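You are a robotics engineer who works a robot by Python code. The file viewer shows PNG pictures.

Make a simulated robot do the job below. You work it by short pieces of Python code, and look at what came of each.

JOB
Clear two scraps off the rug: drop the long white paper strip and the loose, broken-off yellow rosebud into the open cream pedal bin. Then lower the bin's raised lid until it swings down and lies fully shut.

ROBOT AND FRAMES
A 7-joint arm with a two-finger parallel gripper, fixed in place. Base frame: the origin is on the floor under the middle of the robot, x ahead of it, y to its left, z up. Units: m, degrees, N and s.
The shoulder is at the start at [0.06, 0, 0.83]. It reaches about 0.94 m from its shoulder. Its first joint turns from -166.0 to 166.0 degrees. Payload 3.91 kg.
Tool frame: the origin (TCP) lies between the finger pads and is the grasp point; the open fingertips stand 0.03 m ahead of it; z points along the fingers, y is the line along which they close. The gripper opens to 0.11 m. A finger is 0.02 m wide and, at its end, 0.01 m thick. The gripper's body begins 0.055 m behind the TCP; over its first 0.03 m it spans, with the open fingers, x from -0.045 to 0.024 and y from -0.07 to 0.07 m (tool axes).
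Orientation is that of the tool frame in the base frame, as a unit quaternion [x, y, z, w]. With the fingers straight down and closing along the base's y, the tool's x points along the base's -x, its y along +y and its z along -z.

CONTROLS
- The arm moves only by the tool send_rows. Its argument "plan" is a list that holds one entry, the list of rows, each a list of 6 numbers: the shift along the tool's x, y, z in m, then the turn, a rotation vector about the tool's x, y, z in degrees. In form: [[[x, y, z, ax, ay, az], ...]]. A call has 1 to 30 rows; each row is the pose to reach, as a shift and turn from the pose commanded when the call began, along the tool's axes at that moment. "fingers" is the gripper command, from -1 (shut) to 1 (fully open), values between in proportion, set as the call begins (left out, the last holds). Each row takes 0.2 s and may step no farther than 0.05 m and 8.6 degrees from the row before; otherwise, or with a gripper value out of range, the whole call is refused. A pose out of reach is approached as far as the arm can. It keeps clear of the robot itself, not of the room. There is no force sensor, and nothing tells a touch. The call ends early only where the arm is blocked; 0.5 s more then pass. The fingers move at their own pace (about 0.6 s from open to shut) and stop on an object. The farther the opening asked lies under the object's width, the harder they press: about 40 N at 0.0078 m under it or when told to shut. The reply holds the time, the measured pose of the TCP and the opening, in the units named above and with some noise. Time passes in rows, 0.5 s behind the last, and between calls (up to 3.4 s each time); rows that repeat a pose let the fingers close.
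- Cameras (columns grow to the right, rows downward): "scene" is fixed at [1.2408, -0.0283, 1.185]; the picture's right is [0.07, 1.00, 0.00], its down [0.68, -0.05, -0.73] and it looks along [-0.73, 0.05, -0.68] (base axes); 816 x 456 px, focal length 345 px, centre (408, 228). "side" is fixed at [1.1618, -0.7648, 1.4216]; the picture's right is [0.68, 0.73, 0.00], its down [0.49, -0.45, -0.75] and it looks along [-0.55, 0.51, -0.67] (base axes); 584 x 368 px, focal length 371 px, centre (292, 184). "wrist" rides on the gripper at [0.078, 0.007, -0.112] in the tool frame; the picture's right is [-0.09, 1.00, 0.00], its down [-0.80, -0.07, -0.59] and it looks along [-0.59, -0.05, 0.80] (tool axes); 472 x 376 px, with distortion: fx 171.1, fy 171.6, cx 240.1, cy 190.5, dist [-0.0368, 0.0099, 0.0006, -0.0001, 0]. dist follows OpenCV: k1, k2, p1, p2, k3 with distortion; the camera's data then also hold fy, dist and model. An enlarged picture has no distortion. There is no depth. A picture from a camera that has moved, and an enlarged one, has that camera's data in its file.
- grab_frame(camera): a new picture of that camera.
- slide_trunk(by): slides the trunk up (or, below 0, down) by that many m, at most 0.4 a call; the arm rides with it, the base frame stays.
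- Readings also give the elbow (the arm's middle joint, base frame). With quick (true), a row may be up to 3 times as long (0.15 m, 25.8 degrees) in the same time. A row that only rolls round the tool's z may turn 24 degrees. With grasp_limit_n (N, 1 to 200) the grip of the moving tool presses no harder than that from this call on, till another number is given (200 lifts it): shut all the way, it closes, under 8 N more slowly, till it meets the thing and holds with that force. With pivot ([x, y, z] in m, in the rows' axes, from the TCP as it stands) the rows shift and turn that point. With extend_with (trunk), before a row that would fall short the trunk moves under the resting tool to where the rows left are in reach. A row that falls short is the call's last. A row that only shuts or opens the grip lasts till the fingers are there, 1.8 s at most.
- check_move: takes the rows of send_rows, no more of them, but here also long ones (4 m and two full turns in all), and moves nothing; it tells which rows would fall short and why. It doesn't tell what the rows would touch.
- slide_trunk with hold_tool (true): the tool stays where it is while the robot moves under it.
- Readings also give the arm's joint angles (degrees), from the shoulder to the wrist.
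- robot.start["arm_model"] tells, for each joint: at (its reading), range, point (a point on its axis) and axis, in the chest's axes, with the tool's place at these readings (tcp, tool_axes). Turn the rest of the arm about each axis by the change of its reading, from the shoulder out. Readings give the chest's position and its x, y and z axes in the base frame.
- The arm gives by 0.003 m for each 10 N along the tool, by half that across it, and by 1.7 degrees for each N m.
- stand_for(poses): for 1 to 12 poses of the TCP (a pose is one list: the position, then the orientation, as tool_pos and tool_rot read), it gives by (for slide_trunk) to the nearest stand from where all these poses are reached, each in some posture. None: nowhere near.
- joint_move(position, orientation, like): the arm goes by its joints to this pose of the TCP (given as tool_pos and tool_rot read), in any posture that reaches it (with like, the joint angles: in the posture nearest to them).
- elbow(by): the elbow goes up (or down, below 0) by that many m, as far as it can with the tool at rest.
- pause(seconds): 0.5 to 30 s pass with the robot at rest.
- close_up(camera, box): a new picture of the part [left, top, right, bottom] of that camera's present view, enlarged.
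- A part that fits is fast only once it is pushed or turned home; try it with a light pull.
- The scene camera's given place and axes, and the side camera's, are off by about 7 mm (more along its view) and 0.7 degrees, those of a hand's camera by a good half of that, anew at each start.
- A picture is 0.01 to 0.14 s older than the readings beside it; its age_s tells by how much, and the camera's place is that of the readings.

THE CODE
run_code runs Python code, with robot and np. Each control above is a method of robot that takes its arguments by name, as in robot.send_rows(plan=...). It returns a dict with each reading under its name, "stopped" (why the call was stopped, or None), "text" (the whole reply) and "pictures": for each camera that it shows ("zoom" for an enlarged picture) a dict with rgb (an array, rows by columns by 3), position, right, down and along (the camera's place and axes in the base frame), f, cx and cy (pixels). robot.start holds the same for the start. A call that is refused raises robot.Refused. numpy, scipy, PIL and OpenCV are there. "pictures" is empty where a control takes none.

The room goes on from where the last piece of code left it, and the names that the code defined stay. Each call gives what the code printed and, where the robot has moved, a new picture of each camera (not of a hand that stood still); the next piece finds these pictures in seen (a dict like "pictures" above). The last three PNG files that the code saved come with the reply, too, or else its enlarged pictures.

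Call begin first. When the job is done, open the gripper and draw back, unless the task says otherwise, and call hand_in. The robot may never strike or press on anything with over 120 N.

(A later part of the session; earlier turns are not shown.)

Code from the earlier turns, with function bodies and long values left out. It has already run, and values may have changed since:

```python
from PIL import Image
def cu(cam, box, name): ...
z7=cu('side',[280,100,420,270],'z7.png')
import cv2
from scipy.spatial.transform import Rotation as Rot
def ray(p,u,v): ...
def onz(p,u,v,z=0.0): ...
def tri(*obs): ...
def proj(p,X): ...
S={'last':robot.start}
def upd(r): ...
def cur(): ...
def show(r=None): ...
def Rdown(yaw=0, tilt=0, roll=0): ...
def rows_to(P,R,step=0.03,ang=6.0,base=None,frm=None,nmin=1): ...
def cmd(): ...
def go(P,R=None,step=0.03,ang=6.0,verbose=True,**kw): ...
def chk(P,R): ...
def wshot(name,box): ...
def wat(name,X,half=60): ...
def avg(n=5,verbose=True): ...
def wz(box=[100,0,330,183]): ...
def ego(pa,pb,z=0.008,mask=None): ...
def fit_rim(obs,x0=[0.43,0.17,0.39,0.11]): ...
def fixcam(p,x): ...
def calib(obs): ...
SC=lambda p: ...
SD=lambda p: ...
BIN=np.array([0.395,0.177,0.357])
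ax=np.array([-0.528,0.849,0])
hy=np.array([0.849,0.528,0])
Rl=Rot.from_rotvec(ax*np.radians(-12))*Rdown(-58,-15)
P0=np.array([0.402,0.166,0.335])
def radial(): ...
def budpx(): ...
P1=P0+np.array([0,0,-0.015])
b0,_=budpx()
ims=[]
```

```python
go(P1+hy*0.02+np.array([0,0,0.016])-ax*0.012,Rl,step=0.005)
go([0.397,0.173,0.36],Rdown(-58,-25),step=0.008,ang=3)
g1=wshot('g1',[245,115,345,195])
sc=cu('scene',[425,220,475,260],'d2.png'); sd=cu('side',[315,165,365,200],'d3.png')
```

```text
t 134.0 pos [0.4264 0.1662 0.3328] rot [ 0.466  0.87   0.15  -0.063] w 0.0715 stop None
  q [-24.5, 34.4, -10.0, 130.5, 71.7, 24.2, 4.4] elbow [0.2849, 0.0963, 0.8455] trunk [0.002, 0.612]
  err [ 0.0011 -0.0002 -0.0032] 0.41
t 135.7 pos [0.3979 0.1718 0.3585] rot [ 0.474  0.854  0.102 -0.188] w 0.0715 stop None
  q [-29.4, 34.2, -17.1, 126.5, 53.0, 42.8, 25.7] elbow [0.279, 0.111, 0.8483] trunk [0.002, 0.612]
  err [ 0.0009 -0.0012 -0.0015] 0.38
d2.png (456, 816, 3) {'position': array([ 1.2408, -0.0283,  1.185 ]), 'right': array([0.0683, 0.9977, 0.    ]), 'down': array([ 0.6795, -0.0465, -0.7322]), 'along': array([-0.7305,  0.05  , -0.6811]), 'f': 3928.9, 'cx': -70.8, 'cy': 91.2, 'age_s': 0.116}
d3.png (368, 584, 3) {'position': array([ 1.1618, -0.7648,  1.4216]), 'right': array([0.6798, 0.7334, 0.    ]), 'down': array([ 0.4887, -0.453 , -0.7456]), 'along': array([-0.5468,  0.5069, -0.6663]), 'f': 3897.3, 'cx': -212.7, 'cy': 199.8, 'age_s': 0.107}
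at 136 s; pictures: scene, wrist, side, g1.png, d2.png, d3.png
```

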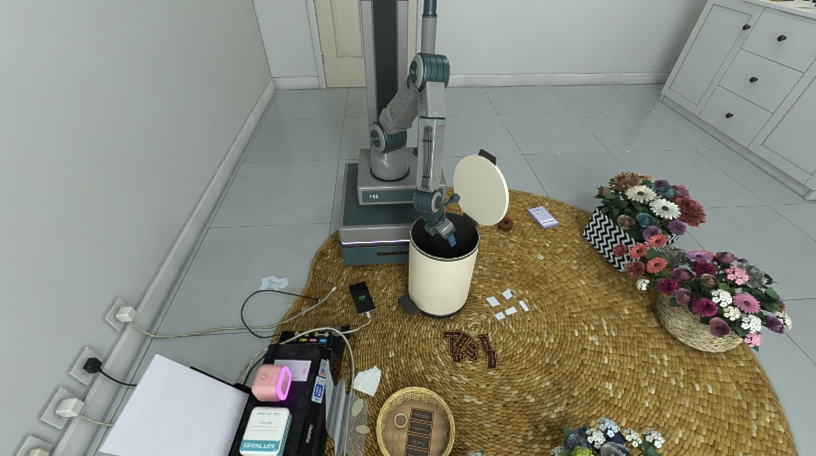

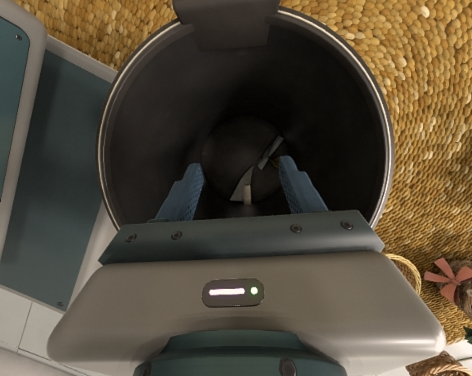

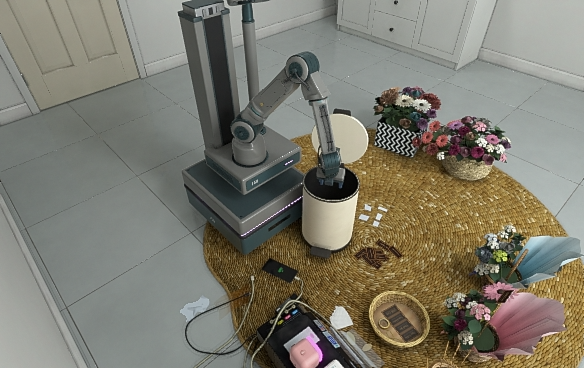

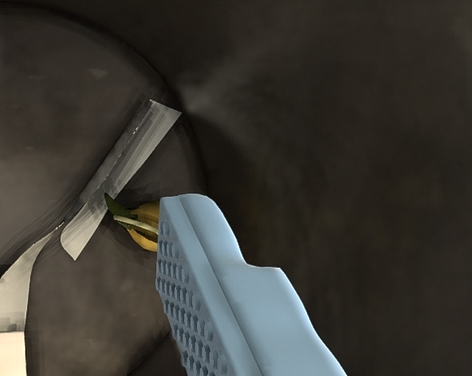

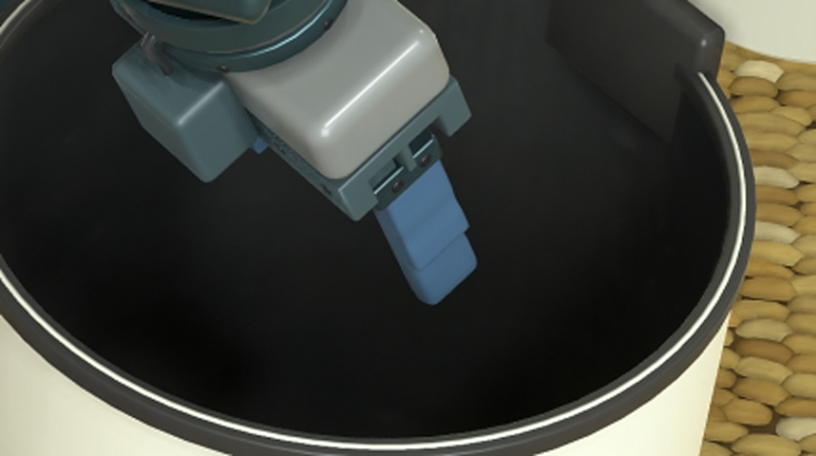

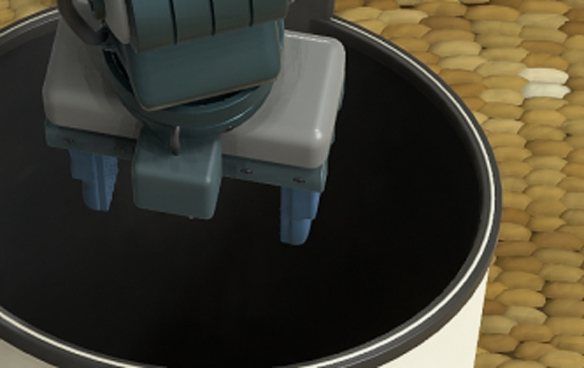

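```python
go([0.403,0.163,0.46],Rdown(-58,-20),step=0.015,fingers=1)
p=wat('g1',[0.395,0.177,0.03],50)
im=(255*(p['rgb']/255.)**0.55).astype(np.uint8); Image.fromarray(im).save('g2.png')
sc=cu('scene',[380,130,540,330],'d2.png')
```

```text
t 137.5 pos [0.4052 0.1613 0.4587] rot [ 0.479  0.861  0.083 -0.153] w 0.1099 stop None
  q [-36.6, 20.2, -24.9, 124.7, 36.3, 50.4, 43.8] elbow [0.1977, 0.0842, 0.8965] trunk [0.002, 0.612]
  err [ 0.0022 -0.0017 -0.0013] 0.25
d2.png (456, 816, 3) {'position': array([ 1.2408, -0.0283,  1.185 ]), 'right': array([0.0683, 0.9977, 0.    ]), 'down': array([ 0.6795, -0.0465, -0.7322]), 'along': array([-0.7305,  0.05  , -0.6811]), 'f': 785.8, 'cx': 289.4, 'cy': 223.4, 'age_s': 0.109}
at 137 s; pictures: scene, wrist, side, g1.png, g2.png, d2.png
```

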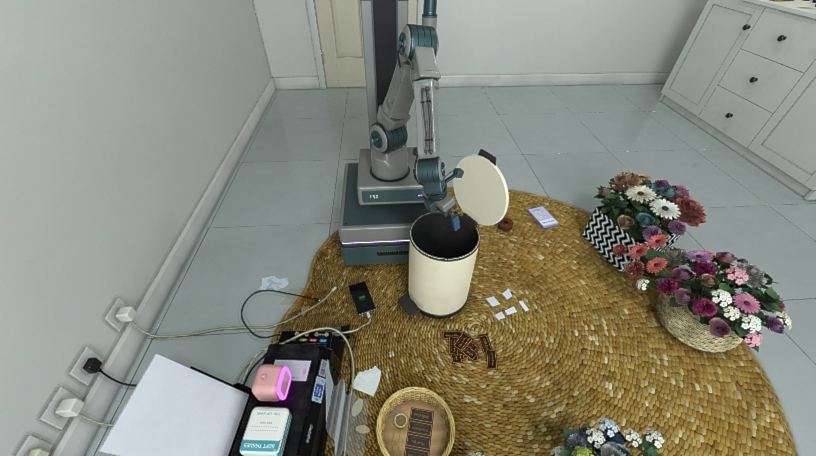

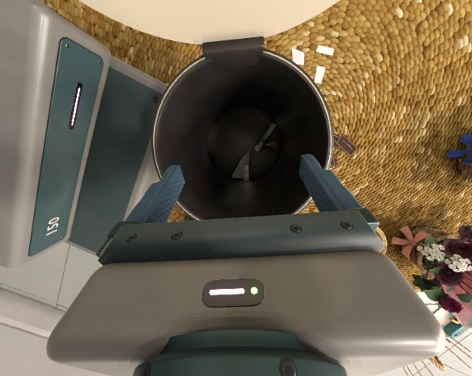

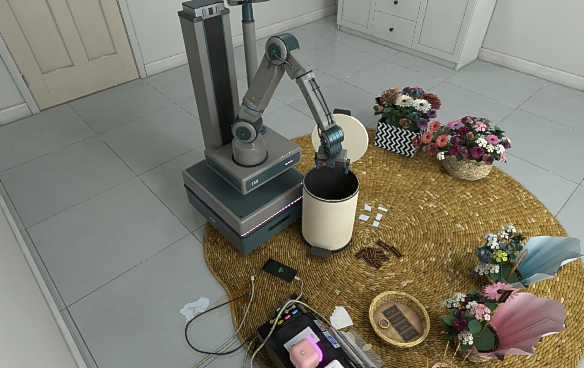

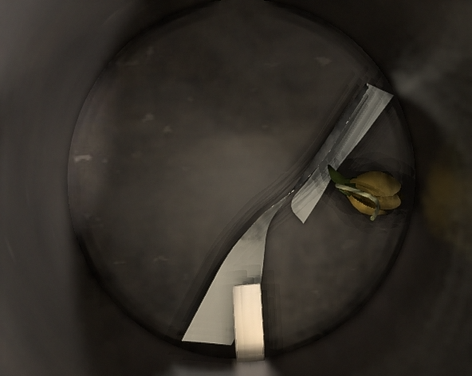

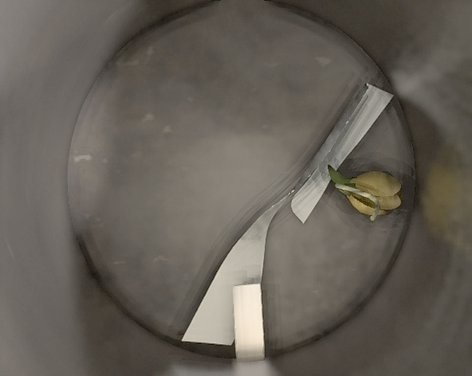

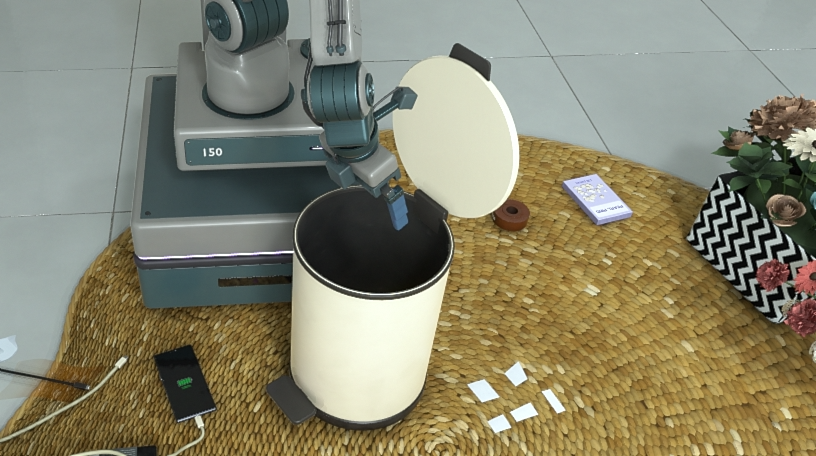

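```python
go([0.47,0.05,0.56],Rdown(-58,-20),step=0.02)
r=upd(robot.slide_trunk(by=0.2)); S['cmd']=None; show()
go([0.45,0.10,0.76],Rdown(-58,-45),step=0.02)
k1=wat('k1',[0.318,0.298,0.60],70)
sc=cu('scene',[445,140,520,235],'d2.png'); sd=cu('side',[305,100,375,180],'d3.png')
```

```text
t 139.9 pos [0.4702 0.0501 0.5599] rot [ 0.478  0.861  0.082 -0.154] w 0.1099 stop None
  q [-27.4, 18.0, -34.2, 108.7, 26.8, 71.8, 39.6] elbow [0.1992, 0.0494, 0.9046] trunk [0.002, 0.612]
  err [ 0.0002  0.0001 -0.0001] 0.36
t 143.0 pos [0.471  0.0499 0.7583] rot [ 0.479  0.86   0.082 -0.153] w 0.1099 stop None
  q [-27.5, 18.0, -34.3, 108.8, 26.9, 71.7, 39.5] elbow [0.2, 0.0496, 1.1048] trunk [-0.198, 0.412]
t 145.1 pos [0.4478 0.102  0.759 ] rot [ 0.447  0.809  0.186 -0.334] w 0.1099 stop None
  q [-20.2, 23.6, -28.3, 108.7, 43.0, 87.6, 32.0] elbow [0.2384, 0.0461, 1.0861] trunk [-0.198, 0.412]
  err [-0.0022  0.002  -0.001 ] 0.18
d2.png (456, 816, 3) {'position': array([ 1.2408, -0.0283,  1.185 ]), 'right': array([0.0683, 0.9977, 0.    ]), 'down': array([ 0.6795, -0.0465, -0.7322]), 'along': array([-0.7305,  0.05  , -0.6811]), 'f': 1654.3, 'cx': 50.4, 'cy': 422.4, 'age_s': 0.094}
d3.png (368, 584, 3) {'position': array([ 1.1618, -0.7648,  1.4216]), 'right': array([0.6798, 0.7334, 0.    ]), 'down': array([ 0.4887, -0.453 , -0.7456]), 'along': array([-0.5468,  0.5069, -0.6663]), 'f': 1705.1, 'cx': 71.2, 'cy': 386.4, 'age_s': 0.085}
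at 145 s; pictures: scene, wrist, side, k1.png, d2.png, d3.png
```

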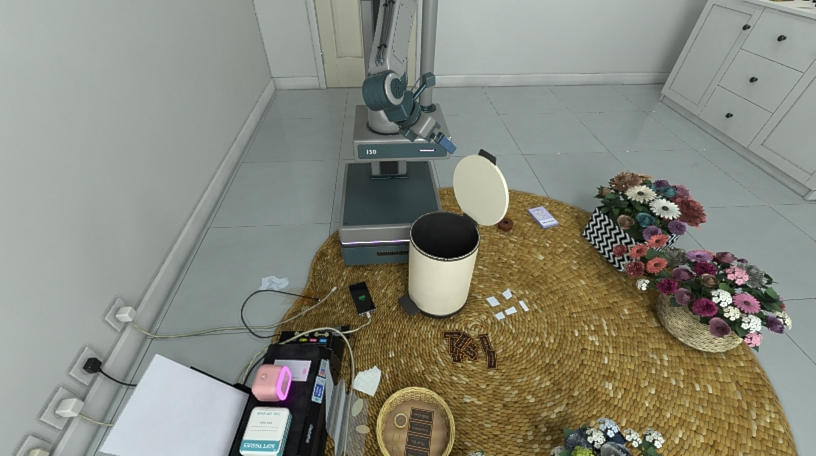

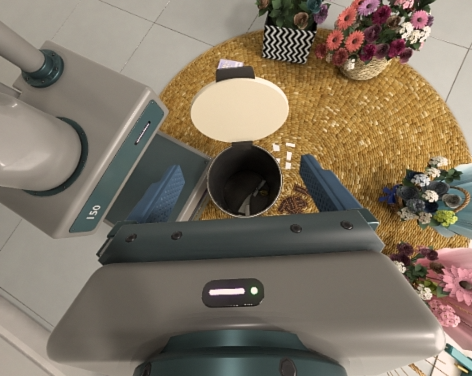

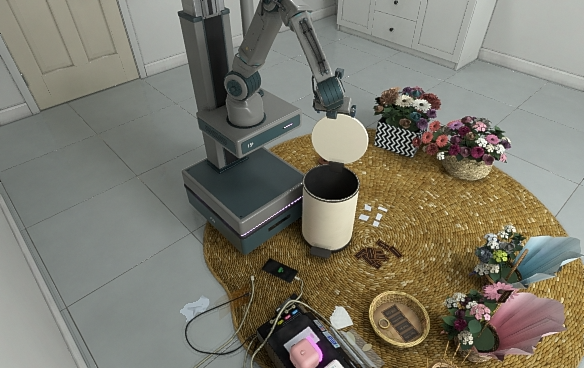

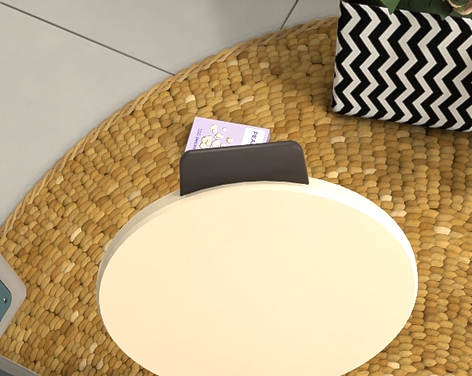

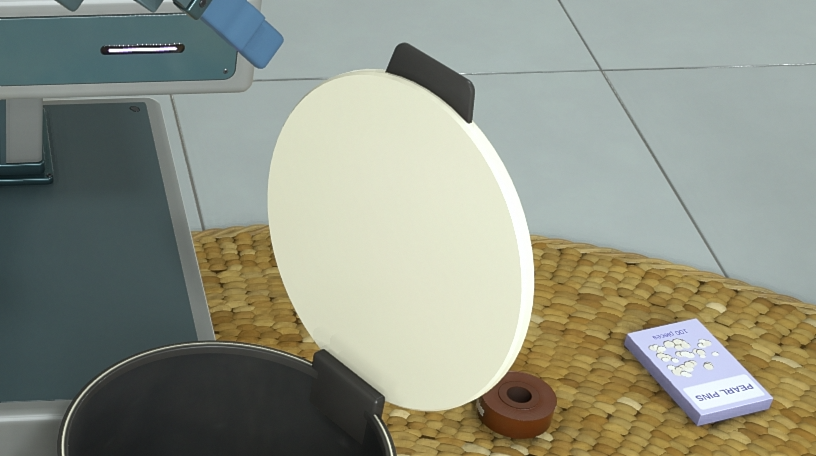

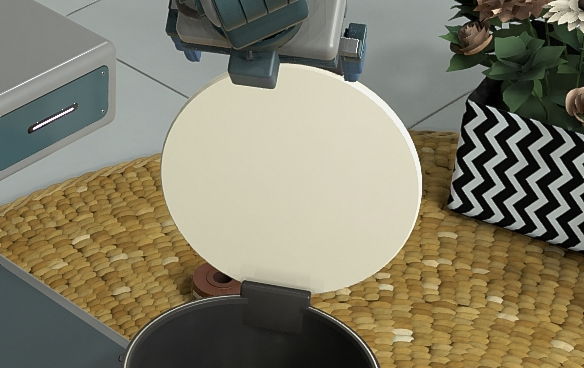

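```python
print('tab L',tri((k1,184,153),(SC(sc),402,44),(SD(z7),258,20)))
print('tab R',tri((k1,298,143),(SC(sc),472,82),(SD(z7),292,24)))
print('lid top',tri((k1,245,189),(SC(sc),430,90)))
print('hinge',tri((SC(sc),322,349),(SD(sd),243,281)),tri((SC(sc),384,396),(SD(sd),311,291)))
scl,sdl=sc,sd
chk([0.40,0.2,0.78],Rdown(0,0))
go([0.40,0.2,0.78],Rdown(-20,-10),step=0.02,ang=5)
go([0.322,0.293,0.74],Rdown(32,0),step=0.02,ang=5,fingers=0)
k2=wshot('k2',[150,40,330,183])
```

```text
tab L (array([0.2902, 0.285 , 0.6251]), [0.0034, 0.0009, 0.0026])
tab R (array([0.3468, 0.3158, 0.629 ]), [0.0014, 0.001, 0.002])
lid top (array([0.3244, 0.2963, 0.61  ]), [0.0014, 0.0014])
hinge (array([0.304 , 0.2606, 0.3719]), [0.0001, 0.0001]) (array([0.362 , 0.2954, 0.3742]), [0.0001, 0.0001])
every row is in reach
t 147.7 pos [0.3979 0.2016 0.7788] rot [ 0.169  0.982  0.016 -0.083] w 0.1099 stop None
  q [-44.8, 9.6, -19.6, 112.1, 11.2, 66.2, 39.6] elbow [0.1377, 0.0575, 1.1208] trunk [-0.198, 0.412]
  err [-0.0021  0.0016 -0.0012] 0.58
t 150.5 pos [0.321  0.292  0.7387] rot [-0.28   0.96   0.001  0.002] w 0.0709 stop None
  q [-54.2, 8.5, -6.4, 119.9, 1.1, 51.4, 14.7] elbow [0.1171, 0.0718, 1.1224] trunk [-0.198, 0.412]
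  err [-0.001  -0.001  -0.0013] 0.58
at 151 s; pictures: scene, wrist, side, k2.png
```

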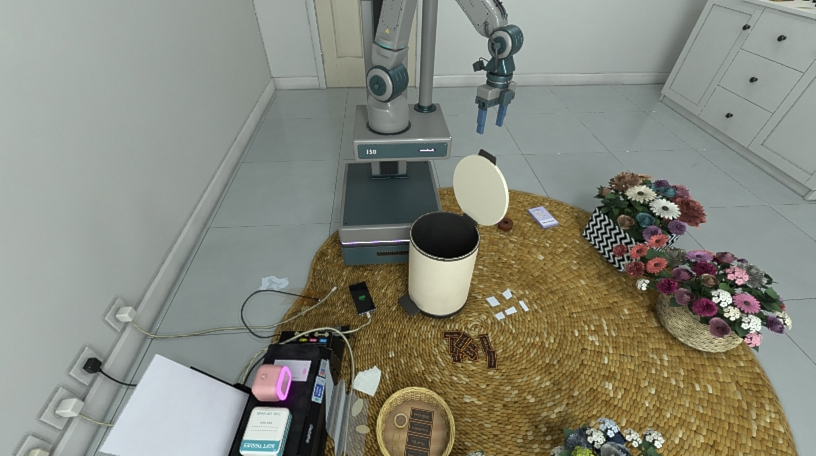

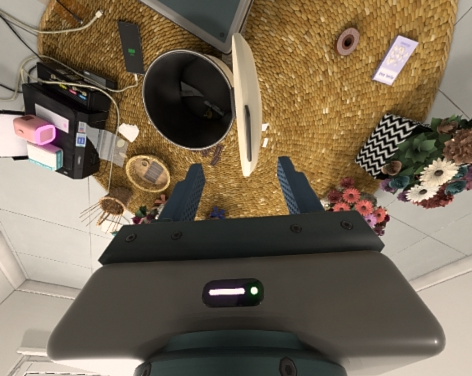

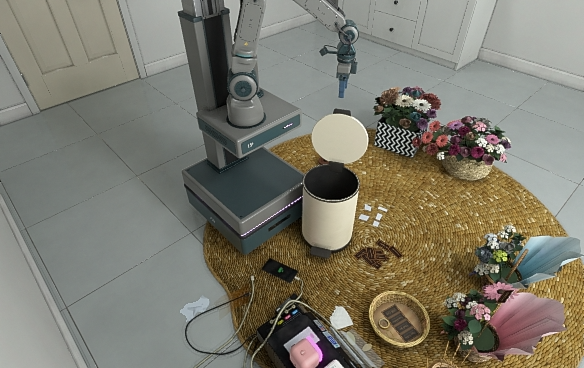

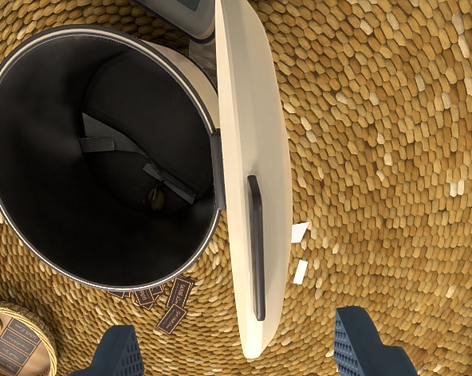

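```python
print('tab L',tri((k1,184,153),(SC(scl),402,44),(SD(z7),258,20),(k2,257,200)))
print('tab R',tri((k1,298,143),(SC(scl),472,82),(SD(z7),292,24),(k2,261,318)))
az=np.radians(121.5); ax=np.array([np.cos(az),np.sin(az),0]); hy=np.array([np.sin(az),-np.cos(az),0]); ez=np.array([0,0,1.])
H=np.array([0.331,0.281,0.365])
def sz(X): d=np.array(X)-H; return np.array([-d@ax,d[2],d@hy])
for nm,uv,zz in [('inner face at top',(229,245),0.609),('outer edge',(252,245),0.609),('tab',(259,255),0.628)]:
    print(nm,sz(onz(k2,*uv,zz)))
def Rh(psi):
    a=np.radians(psi); d=-ax*np.cos(a)+ez*np.sin(a); y=ax*np.sin(a)+ez*np.cos(a); z=-d
    return Rot.from_matrix(np.array([np.cross(y,z),y,z]).T)
def arc(phi,rho=0.258,off=0.0):
    a=np.radians(phi); d=-ax*np.cos(a)+ez*np.sin(a); y=ax*np.sin(a)+ez*np.cos(a)
    return H+d*rho+y*off, Rh(phi)
S['cmd']=None
p0,R0=cur()
rows=[]
for P,R in [arc(f) for f in [95,80,65,50,35]]+[(H-ax*0.265+ez*0.03,Rh(35))]:
    rows.append([float(v) for v in list(R0.inv().apply(P-p0))+list(np.degrees((R0.inv()*R).as_rotvec()))])
print(robot.check_move(plan=[rows])['text'])
print(arc(95)[0])
```

```text
tab L (array([0.2897, 0.2869, 0.6245]), [0.0023, 0.0025, 0.0035, 0.0035])
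tab R (array([0.344 , 0.3193, 0.6264]), [0.002, 0.0026, 0.0019, 0.0026])
inner face at top [-0.0129  0.244  -0.0038]
outer edge [-0.0253  0.244  -0.0029]
tab [-0.0284  0.263  -0.0037]
every row is in reach
[0.3193 0.3002 0.622 ]
at 151 s; pictures: scene, wrist, side
```

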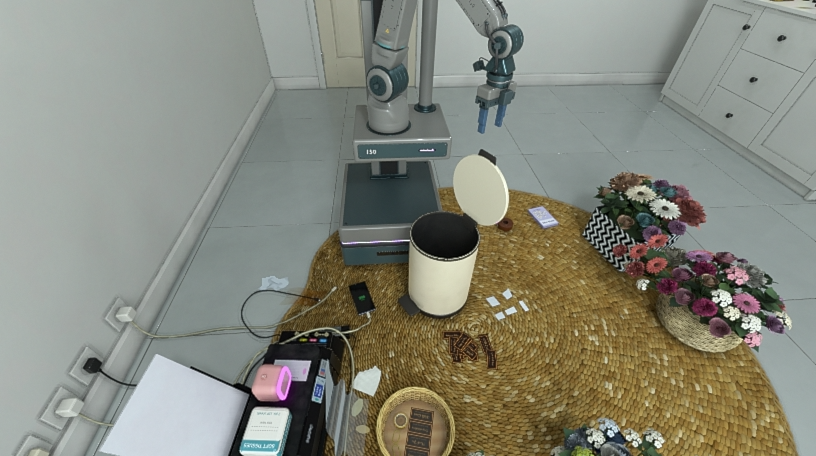

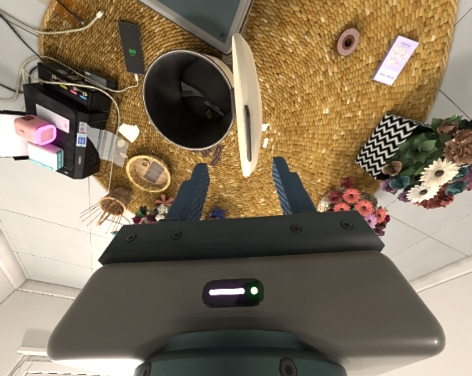

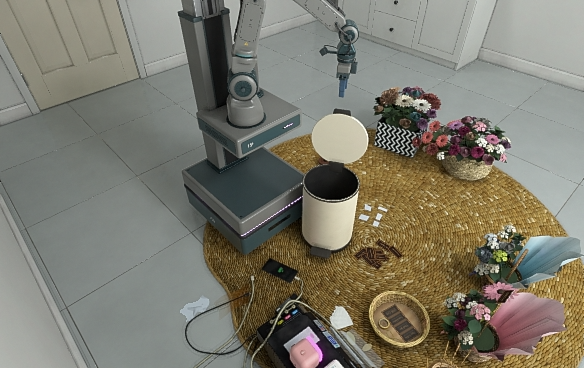

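```python
P,R=arc(95,0.32); go(P,R,step=0.015,fingers=-0.09)
P,R=arc(95,0.258); go(P,R,step=0.01)
k3=wshot('k3',[150,80,330,223])
sc=cu('scene',[440,100,540,235],'d2.png')
```

```text
t 152.5 pos [0.3155 0.3045 0.685 ] rot [-0.268  0.962 -0.042  0.014] w 0.05 stop None
  q [-60.0, 15.3, -8.5, 121.6, -3.7, 44.9, 23.3] elbow [0.1326, 0.1137, 1.1104] trunk [-0.198, 0.412]
  err [-0.0009 -0.0003  0.0012] 0.44
t 154.3 pos [0.3178 0.3007 0.6208] rot [-0.268  0.962 -0.043  0.014] w 0.05 stop None
  q [-58.7, 22.4, -7.9, 124.6, -3.2, 34.8, 23.0] elbow [0.1569, 0.1515, 1.0893] trunk [-0.198, 0.412]
  err [-0.0015  0.0005 -0.0012] 0.46
d2.png (456, 816, 3) {'position': array([ 1.2408, -0.0283,  1.185 ]), 'right': array([0.0683, 0.9977, 0.    ]), 'down': array([ 0.6795, -0.0465, -0.7322]), 'along': array([-0.7305,  0.05  , -0.6811]), 'f': 1164.1, 'cx': 131.0, 'cy': 432.4, 'age_s': 0.12}
at 154 s; pictures: scene, wrist, side, k3.png, d2.png
```

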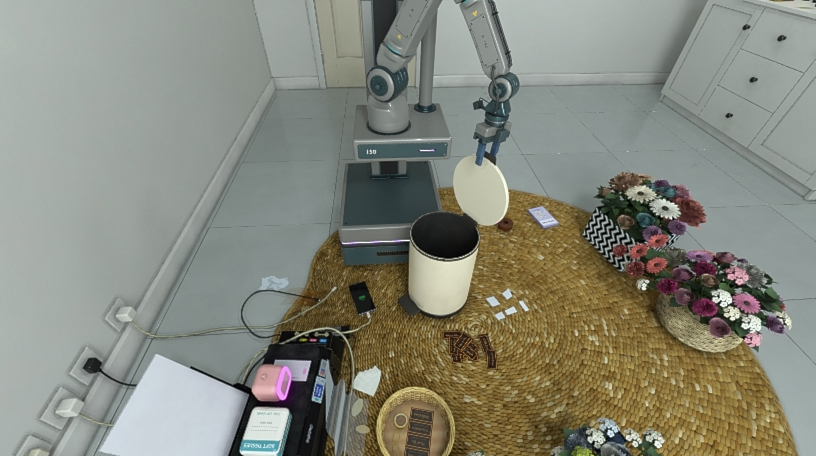

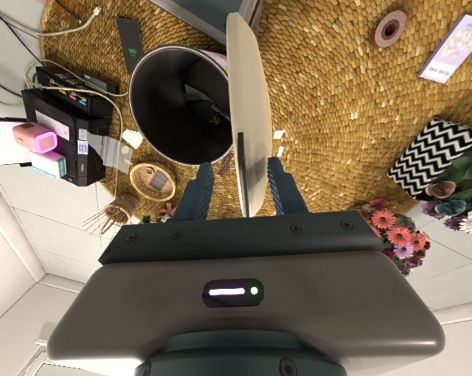

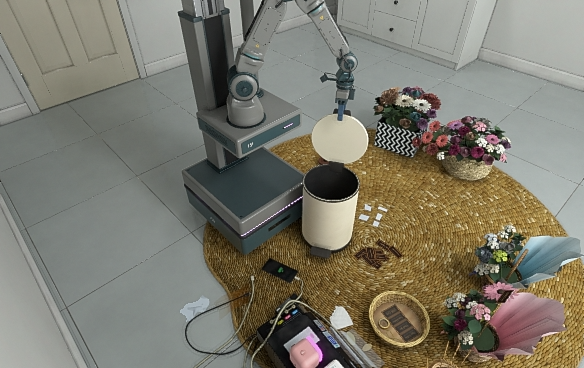

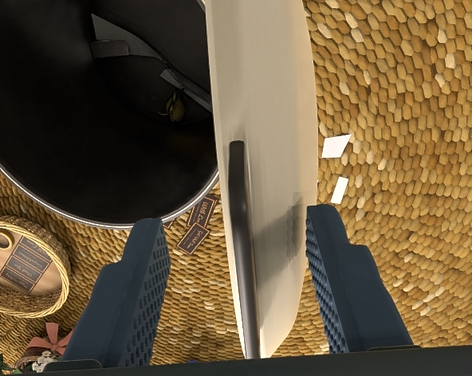

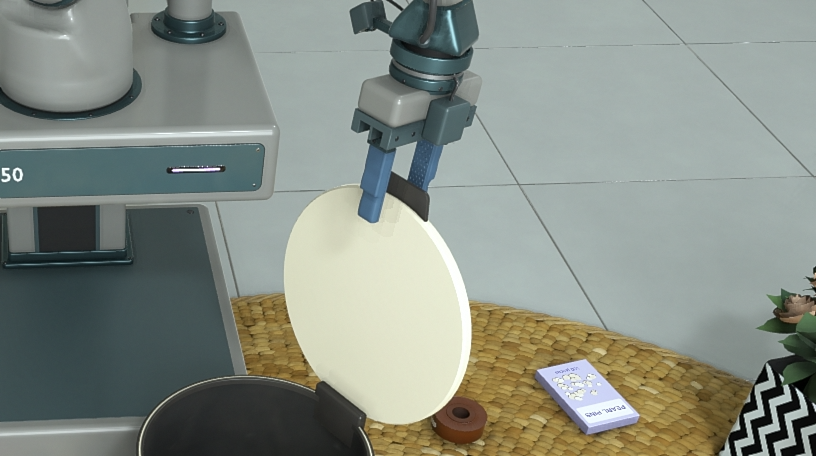

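```python
def path(poses,**kw):
    p0,R0=cmd()
    rows=[[float(v) for v in list(R0.inv().apply(P-p0))+list(np.degrees((R0.inv()*R).as_rotvec()))] for P,R in poses]
    r=upd(robot.send_rows(plan=[rows],**kw))
    S['cmd']=None if r['stopped'] else poses[-1]
    show(); print('  err',cur()[0]-poses[-1][0]); return r
upd(robot.send_rows(plan=[[[0,0,0,0,0,0]]],fingers=-0.27))
path([arc(f) for f in np.linspace(94,75,16)])
k3=wshot('k3',[150,80,330,223])
sc=cu('scene',[390,100,540,330],'d2.png')
```

```text
t 158.6 pos [0.3641 0.2247 0.6137] rot [-0.267  0.955  0.123 -0.035] w 0.0401 stop None
  q [-22.4, 21.8, 7.0, 129.5, 23.6, 31.7, -22.8] elbow [0.2175, 0.0703, 1.0916] trunk [-0.198, 0.412]
  err [-0.0018  0.0006 -0.0005]
d2.png (456, 816, 3) {'position': array([ 1.2408, -0.0283,  1.185 ]), 'right': array([0.0683, 0.9977, 0.    ]), 'down': array([ 0.6795, -0.0465, -0.7322]), 'along': array([-0.7305,  0.05  , -0.6811]), 'f': 683.3, 'cx': 295.0, 'cy': 253.8, 'age_s': 0.122}
at 159 s; pictures: scene, wrist, side, k3.png, d2.png
```

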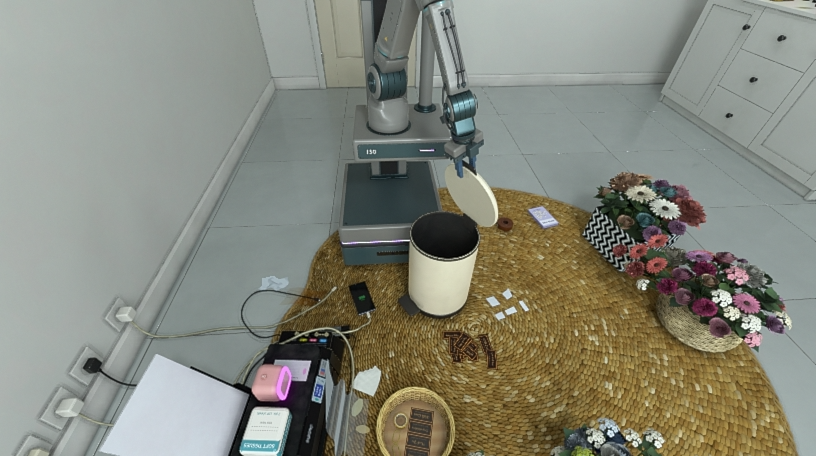

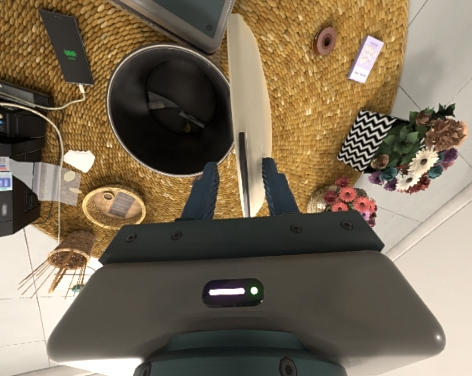

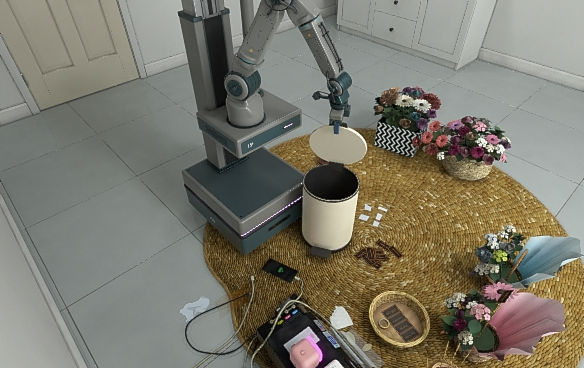

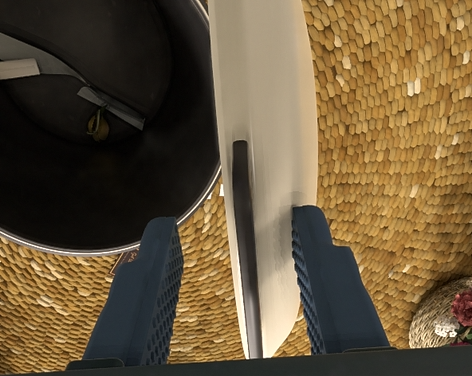

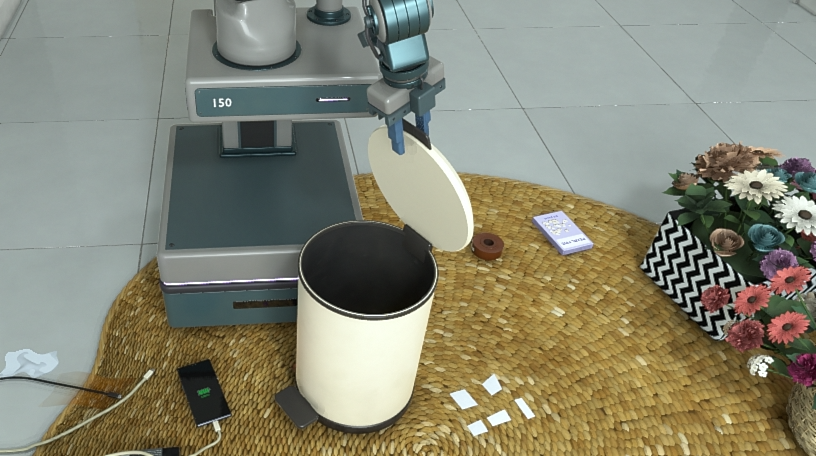

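```python
path([arc(f) for f in np.linspace(74,50,20)])
k3=wshot('k3',[150,80,330,223])
sc=cu('scene',[390,100,540,330],'d2.png')
```

```text
t 163.0 pos [0.4177 0.1389 0.5635] rot [-0.253  0.905  0.328 -0.093] w 0.0402 stop None
  q [7.1, 39.5, 12.9, 120.5, 37.4, 47.4, -59.1] elbow [0.328, -0.0254, 1.0253] trunk [-0.198, 0.412]
  err [ 0.     -0.0007  0.0009]
d2.png (456, 816, 3) {'position': array([ 1.2408, -0.0283,  1.185 ]), 'right': array([0.0683, 0.9977, 0.    ]), 'down': array([ 0.6795, -0.0465, -0.7322]), 'along': array([-0.7305,  0.05  , -0.6811]), 'f': 683.3, 'cx': 295.0, 'cy': 253.8, 'age_s': 0.124}
at 163 s; pictures: scene, wrist, side, k3.png, d2.png
```

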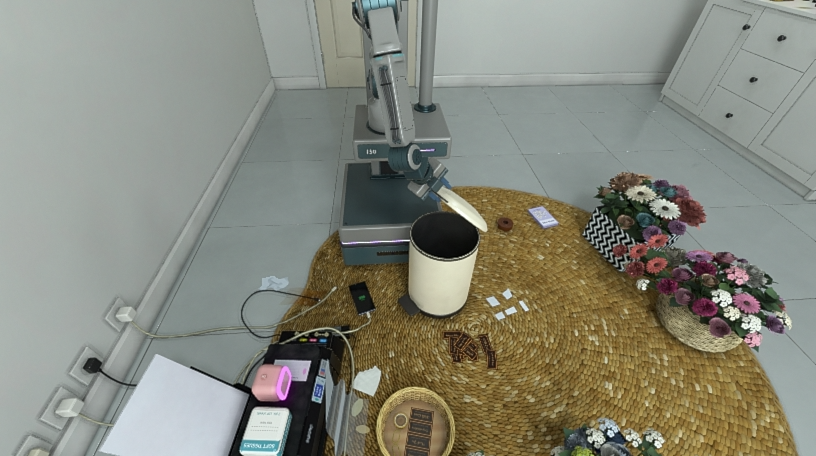

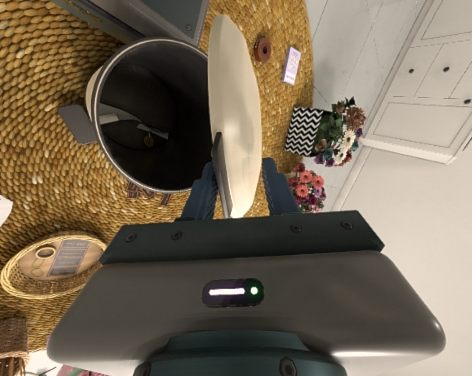

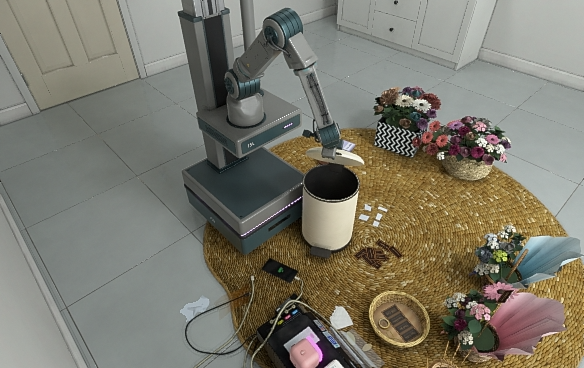

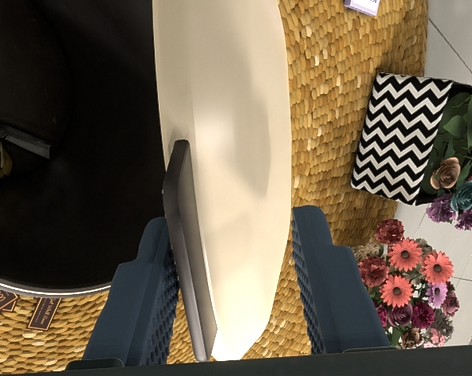

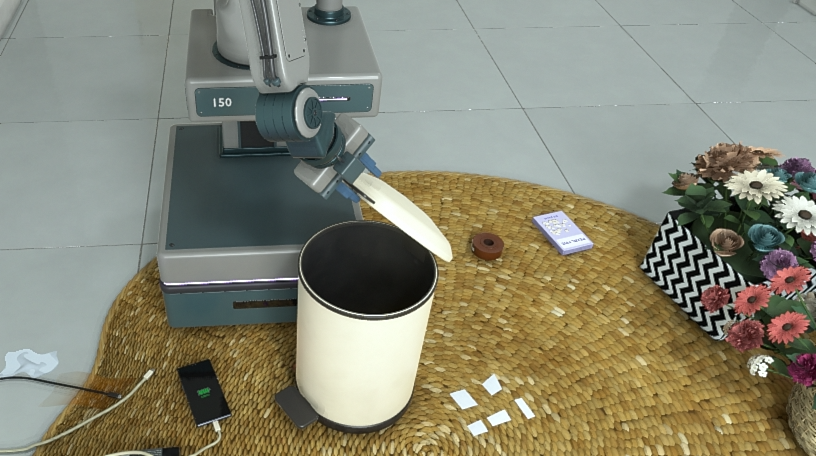

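```python
def Qpose(th,rho,psi,w):
    a=np.radians(th); Q=H+(-ax*np.cos(a)+ez*np.sin(a))*rho; R=Rh(psi)
    return Q-R.apply([0,-w/2,0.03]),R
w=0.04
poses=[Qpose(th,np.interp(th,[15,45],[0.246,0.229]),np.interp(th,[15,45],[25,50]),w) for th in np.linspace(44,15,24)]
p0,R0=cmd()
allp=poses[::6]+[Qpose(0,0.253,20,w),Qpose(-4,0.255,20,w),Qpose(-3,0.33,20,w)]
print(robot.check_move(plan=[[[float(v) for v in list(R0.inv().apply(P-p0))+list(np.degrees((R0.inv()*R).as_rotvec()))] for P,R in allp]])['text'])
path(poses)
k3=wshot('k3',[150,80,330,223])
sc=cu('scene',[370,170,500,280],'d2.png'); sd=cu('side',[285,130,385,220],'d3.png')
```

```text
every row is in reach
t 168.2 pos [0.4631 0.0612 0.4596] rot [-0.227  0.815  0.513 -0.145] w 0.0402 stop None
  q [19.8, 68.5, 11.5, 94.5, 33.7, 71.7, -69.4] elbow [0.4069, -0.1159, 0.857] trunk [-0.198, 0.412]
  err [-0.0018 -0.0012  0.0001]
d2.png (456, 816, 3) {'position': array([ 1.2408, -0.0283,  1.185 ]), 'right': array([0.0683, 0.9977, 0.    ]), 'down': array([ 0.6795, -0.0465, -0.7322]), 'along': array([-0.7305,  0.05  , -0.6811]), 'f': 1428.7, 'cx': 296.1, 'cy': 240.4, 'age_s': 0.106}
d3.png (368, 584, 3) {'position': array([ 1.1618, -0.7648,  1.4216]), 'right': array([0.6798, 0.7334, 0.    ]), 'down': array([ 0.4887, -0.453 , -0.7456]), 'along': array([-0.5468,  0.5069, -0.6663]), 'f': 1515.6, 'cx': 116.2, 'cy': 220.8, 'age_s': 0.097}
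at 168 s; pictures: scene, wrist, side, k3.png, d2.png, d3.png
```

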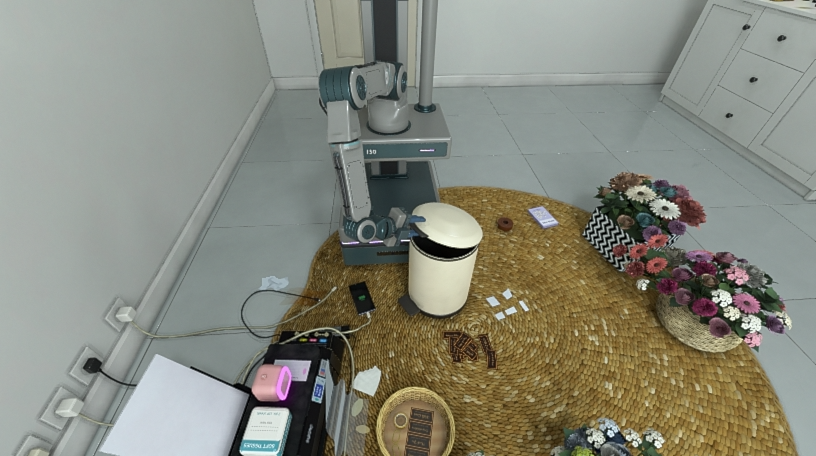

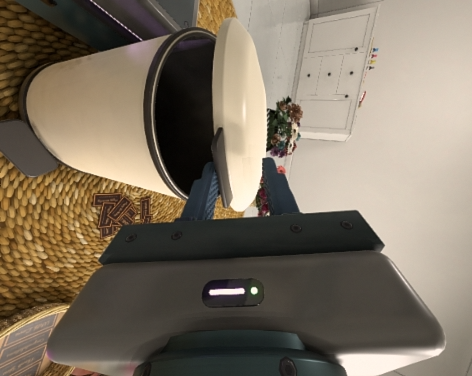

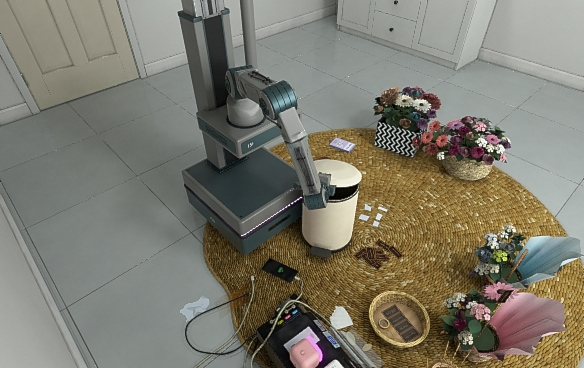

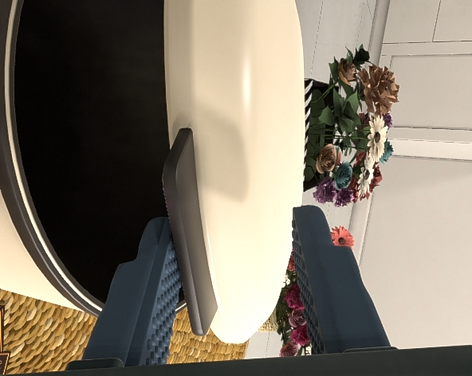

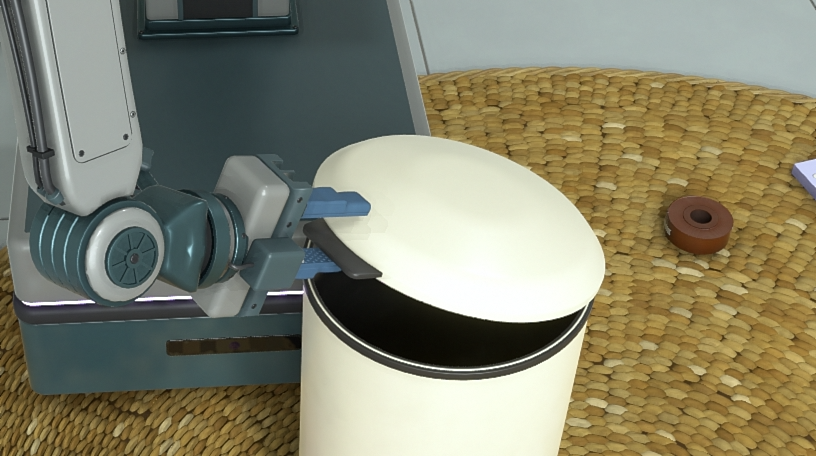

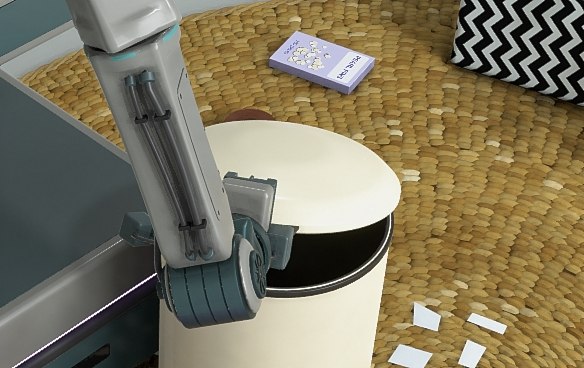

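```python
poses=[Qpose(th,np.interp(th,[-2.5,5,15],[0.256,0.2535,0.246]),np.interp(th,[0,15],[20,25]),w) for th in np.linspace(14,-2.5,22)]
path(poses)
k3=wshot('k3',[150,80,330,223])
sc=cu('scene',[385,195,495,280],'d2.png'); sd=cu('side',[285,145,375,220],'d3.png')
```

```text
t 172.8 pos [0.4739 0.0449 0.3836] rot [-0.222  0.789  0.551 -0.157] w 0.04 stop None
  q [20.9, 83.0, 11.1, 79.3, 31.6, 78.2, -69.9] elbow [0.4195, -0.128, 0.7622] trunk [-0.198, 0.412]
  err [-0.0019  0.0002  0.0007]
d2.png (456, 816, 3) {'position': array([ 1.2408, -0.0283,  1.185 ]), 'right': array([0.0683, 0.9977, 0.    ]), 'down': array([ 0.6795, -0.0465, -0.7322]), 'along': array([-0.7305,  0.05  , -0.6811]), 'f': 1848.9, 'cx': 236.3, 'cy': 177.0, 'age_s': 0.073}
d3.png (368, 584, 3) {'position': array([ 1.1618, -0.7648,  1.4216]), 'right': array([0.6798, 0.7334, 0.    ]), 'down': array([ 0.4887, -0.453 , -0.7456]), 'along': array([-0.5468,  0.5069, -0.6663]), 'f': 1818.7, 'cx': 105.5, 'cy': 191.4, 'age_s': 0.065}
at 173 s; pictures: scene, wrist, side, k3.png, d2.png, d3.png
```

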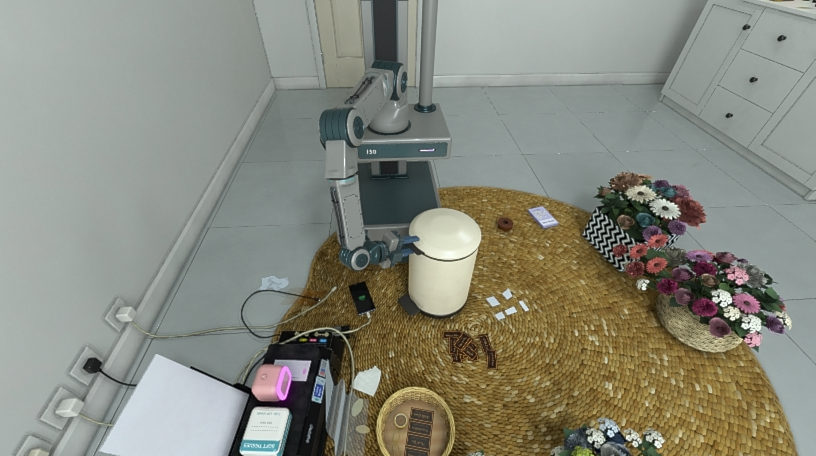

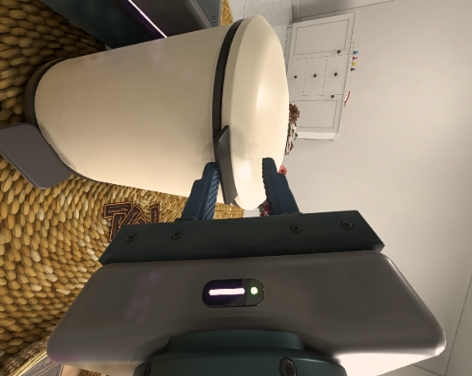

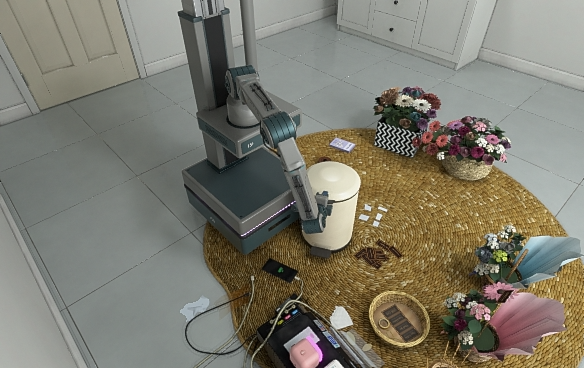

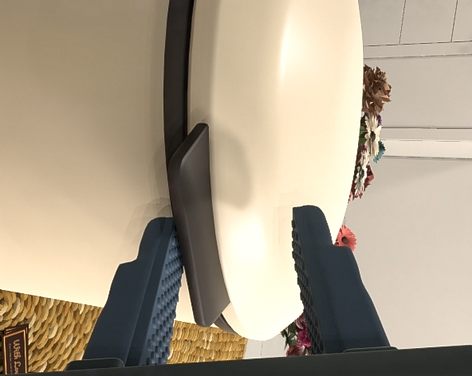

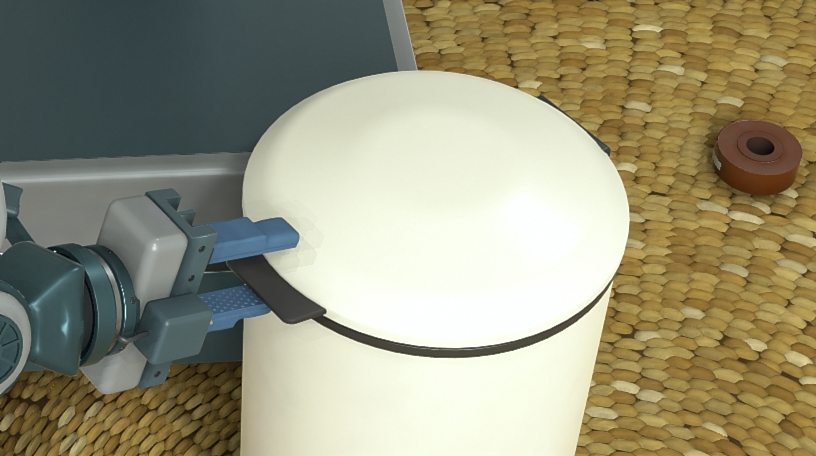

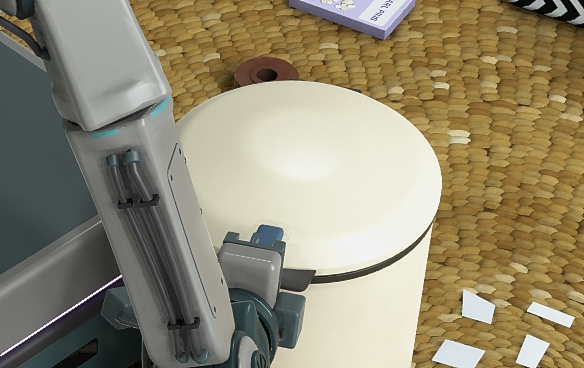

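```python
P,R=cmd()
go(P-ax*0.03-ez*0.002,R,step=0.005)
go(P-ax*0.07-ez*0.002,R,step=0.01,fingers=1)
upd(robot.pause(seconds=2))
k3=wshot('k3',[150,30,330,200])
k4=wat('k4',BIN-ax*0.12-hy*0.05,30)
sc=cu('scene',[385,195,495,280],'d2.png')
```

```text
t 174.5 pos [0.4892 0.0177 0.3831] rot [-0.221  0.79   0.551 -0.156] w 0.04 stop None
  q [21.5, 84.6, 9.3, 73.7, 31.1, 82.6, -69.4] elbow [0.4182, -0.1319, 0.7521] trunk [-0.198, 0.412]
  err [-0.0023 -0.0014  0.0022] 0.27
t 175.9 pos [ 0.5101 -0.0174  0.3825] rot [-0.221  0.79   0.551 -0.155] w 0.1099 stop None
  q [23.2, 87.2, 8.4, 65.0, 29.7, 88.9, -67.6] elbow [0.4112, -0.1455, 0.7336] trunk [-0.198, 0.412]
  err [-0.0023 -0.0024  0.0016] 0.28
d2.png (456, 816, 3) {'position': array([ 1.2408, -0.0283,  1.185 ]), 'right': array([0.0683, 0.9977, 0.    ]), 'down': array([ 0.6795, -0.0465, -0.7322]), 'along': array([-0.7305,  0.05  , -0.6811]), 'f': 1848.9, 'cx': 236.3, 'cy': 177.0, 'age_s': 0.09}
at 178 s; pictures: scene, wrist, side, k3.png, k4.png, d2.png
```

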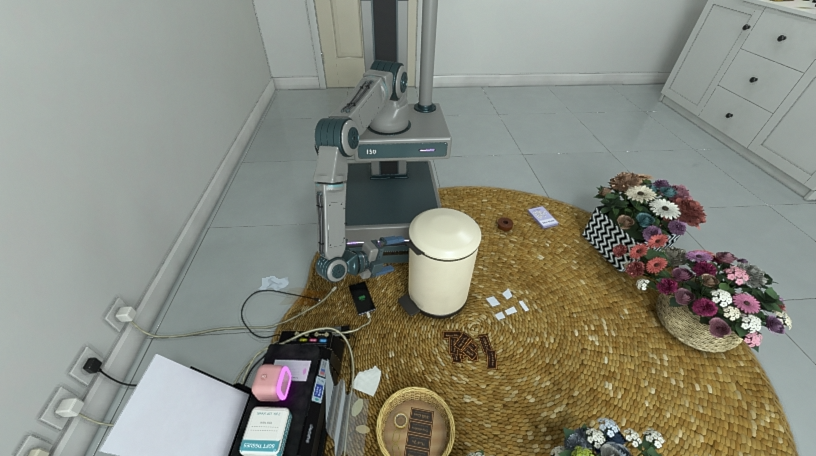

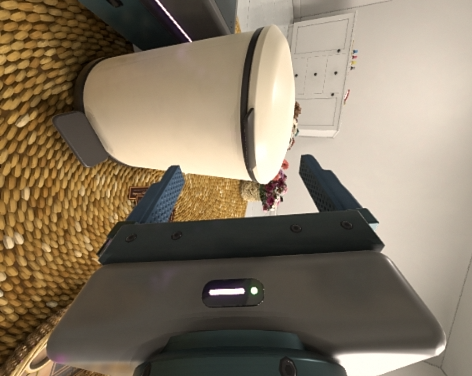

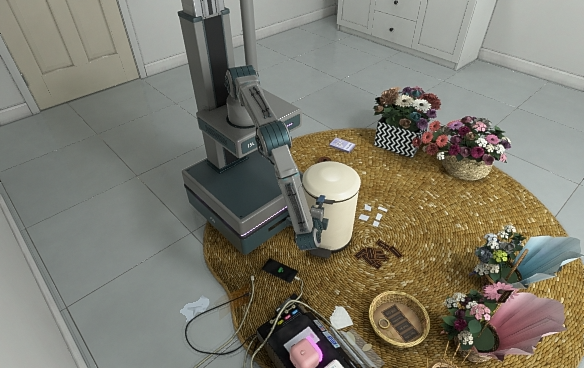

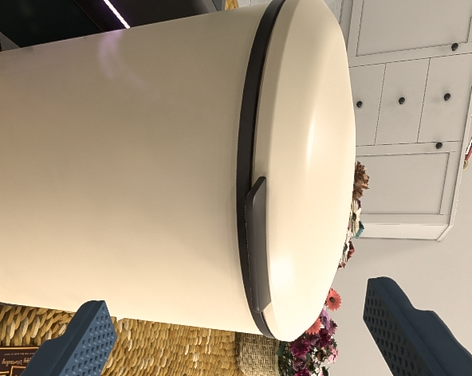

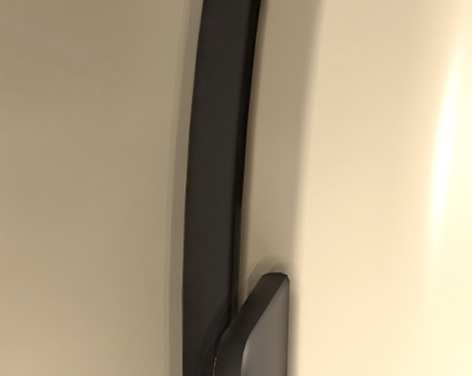

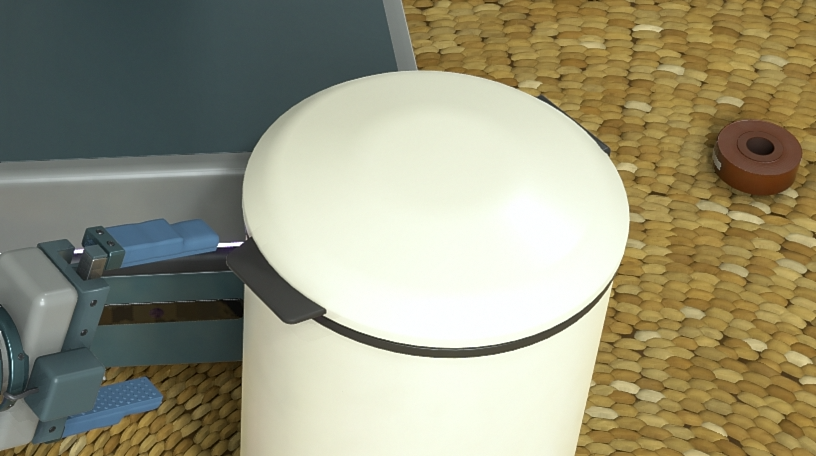

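```python
P,R=cmd()
go(P-ax*0.03-ez*0.058,R,step=0.012)
ims=[]
for a in [20,50,70]:
    X=BIN+0.12*(-ax*np.cos(np.radians(a))-hy*np.sin(np.radians(a)))
    q=wat('tmp',X,18); d=(X-q['position'])@q['along']; print(a,'mm per px',1000*d/q['f'],q['position']); ims.append(q['rgb'])
Image.fromarray(np.hstack(ims)).save('seam.png')
k3=wshot('k3',[170,10,350,180])
```

```text
t 179.5 pos [ 0.5258 -0.0404  0.3235] rot [-0.22   0.789  0.551 -0.157] w 0.1099 stop None
  q [23.2, 100.5, 8.0, 44.1, 28.4, 96.5, -65.1] elbow [0.4003, -0.1404, 0.6471] trunk [-0.198, 0.412]
  err [-0.0022  0.0001  0.0006] 0.33
20 mm per px 0.09613341308987537 [ 0.513  -0.1666  0.3679]
50 mm per px 0.09657581931422488 [ 0.513  -0.1666  0.3679]
70 mm per px 0.10006853634902534 [ 0.513  -0.1666  0.3679]
at 180 s; pictures: scene, wrist, side, tmp.png, seam.png, k3.png
```

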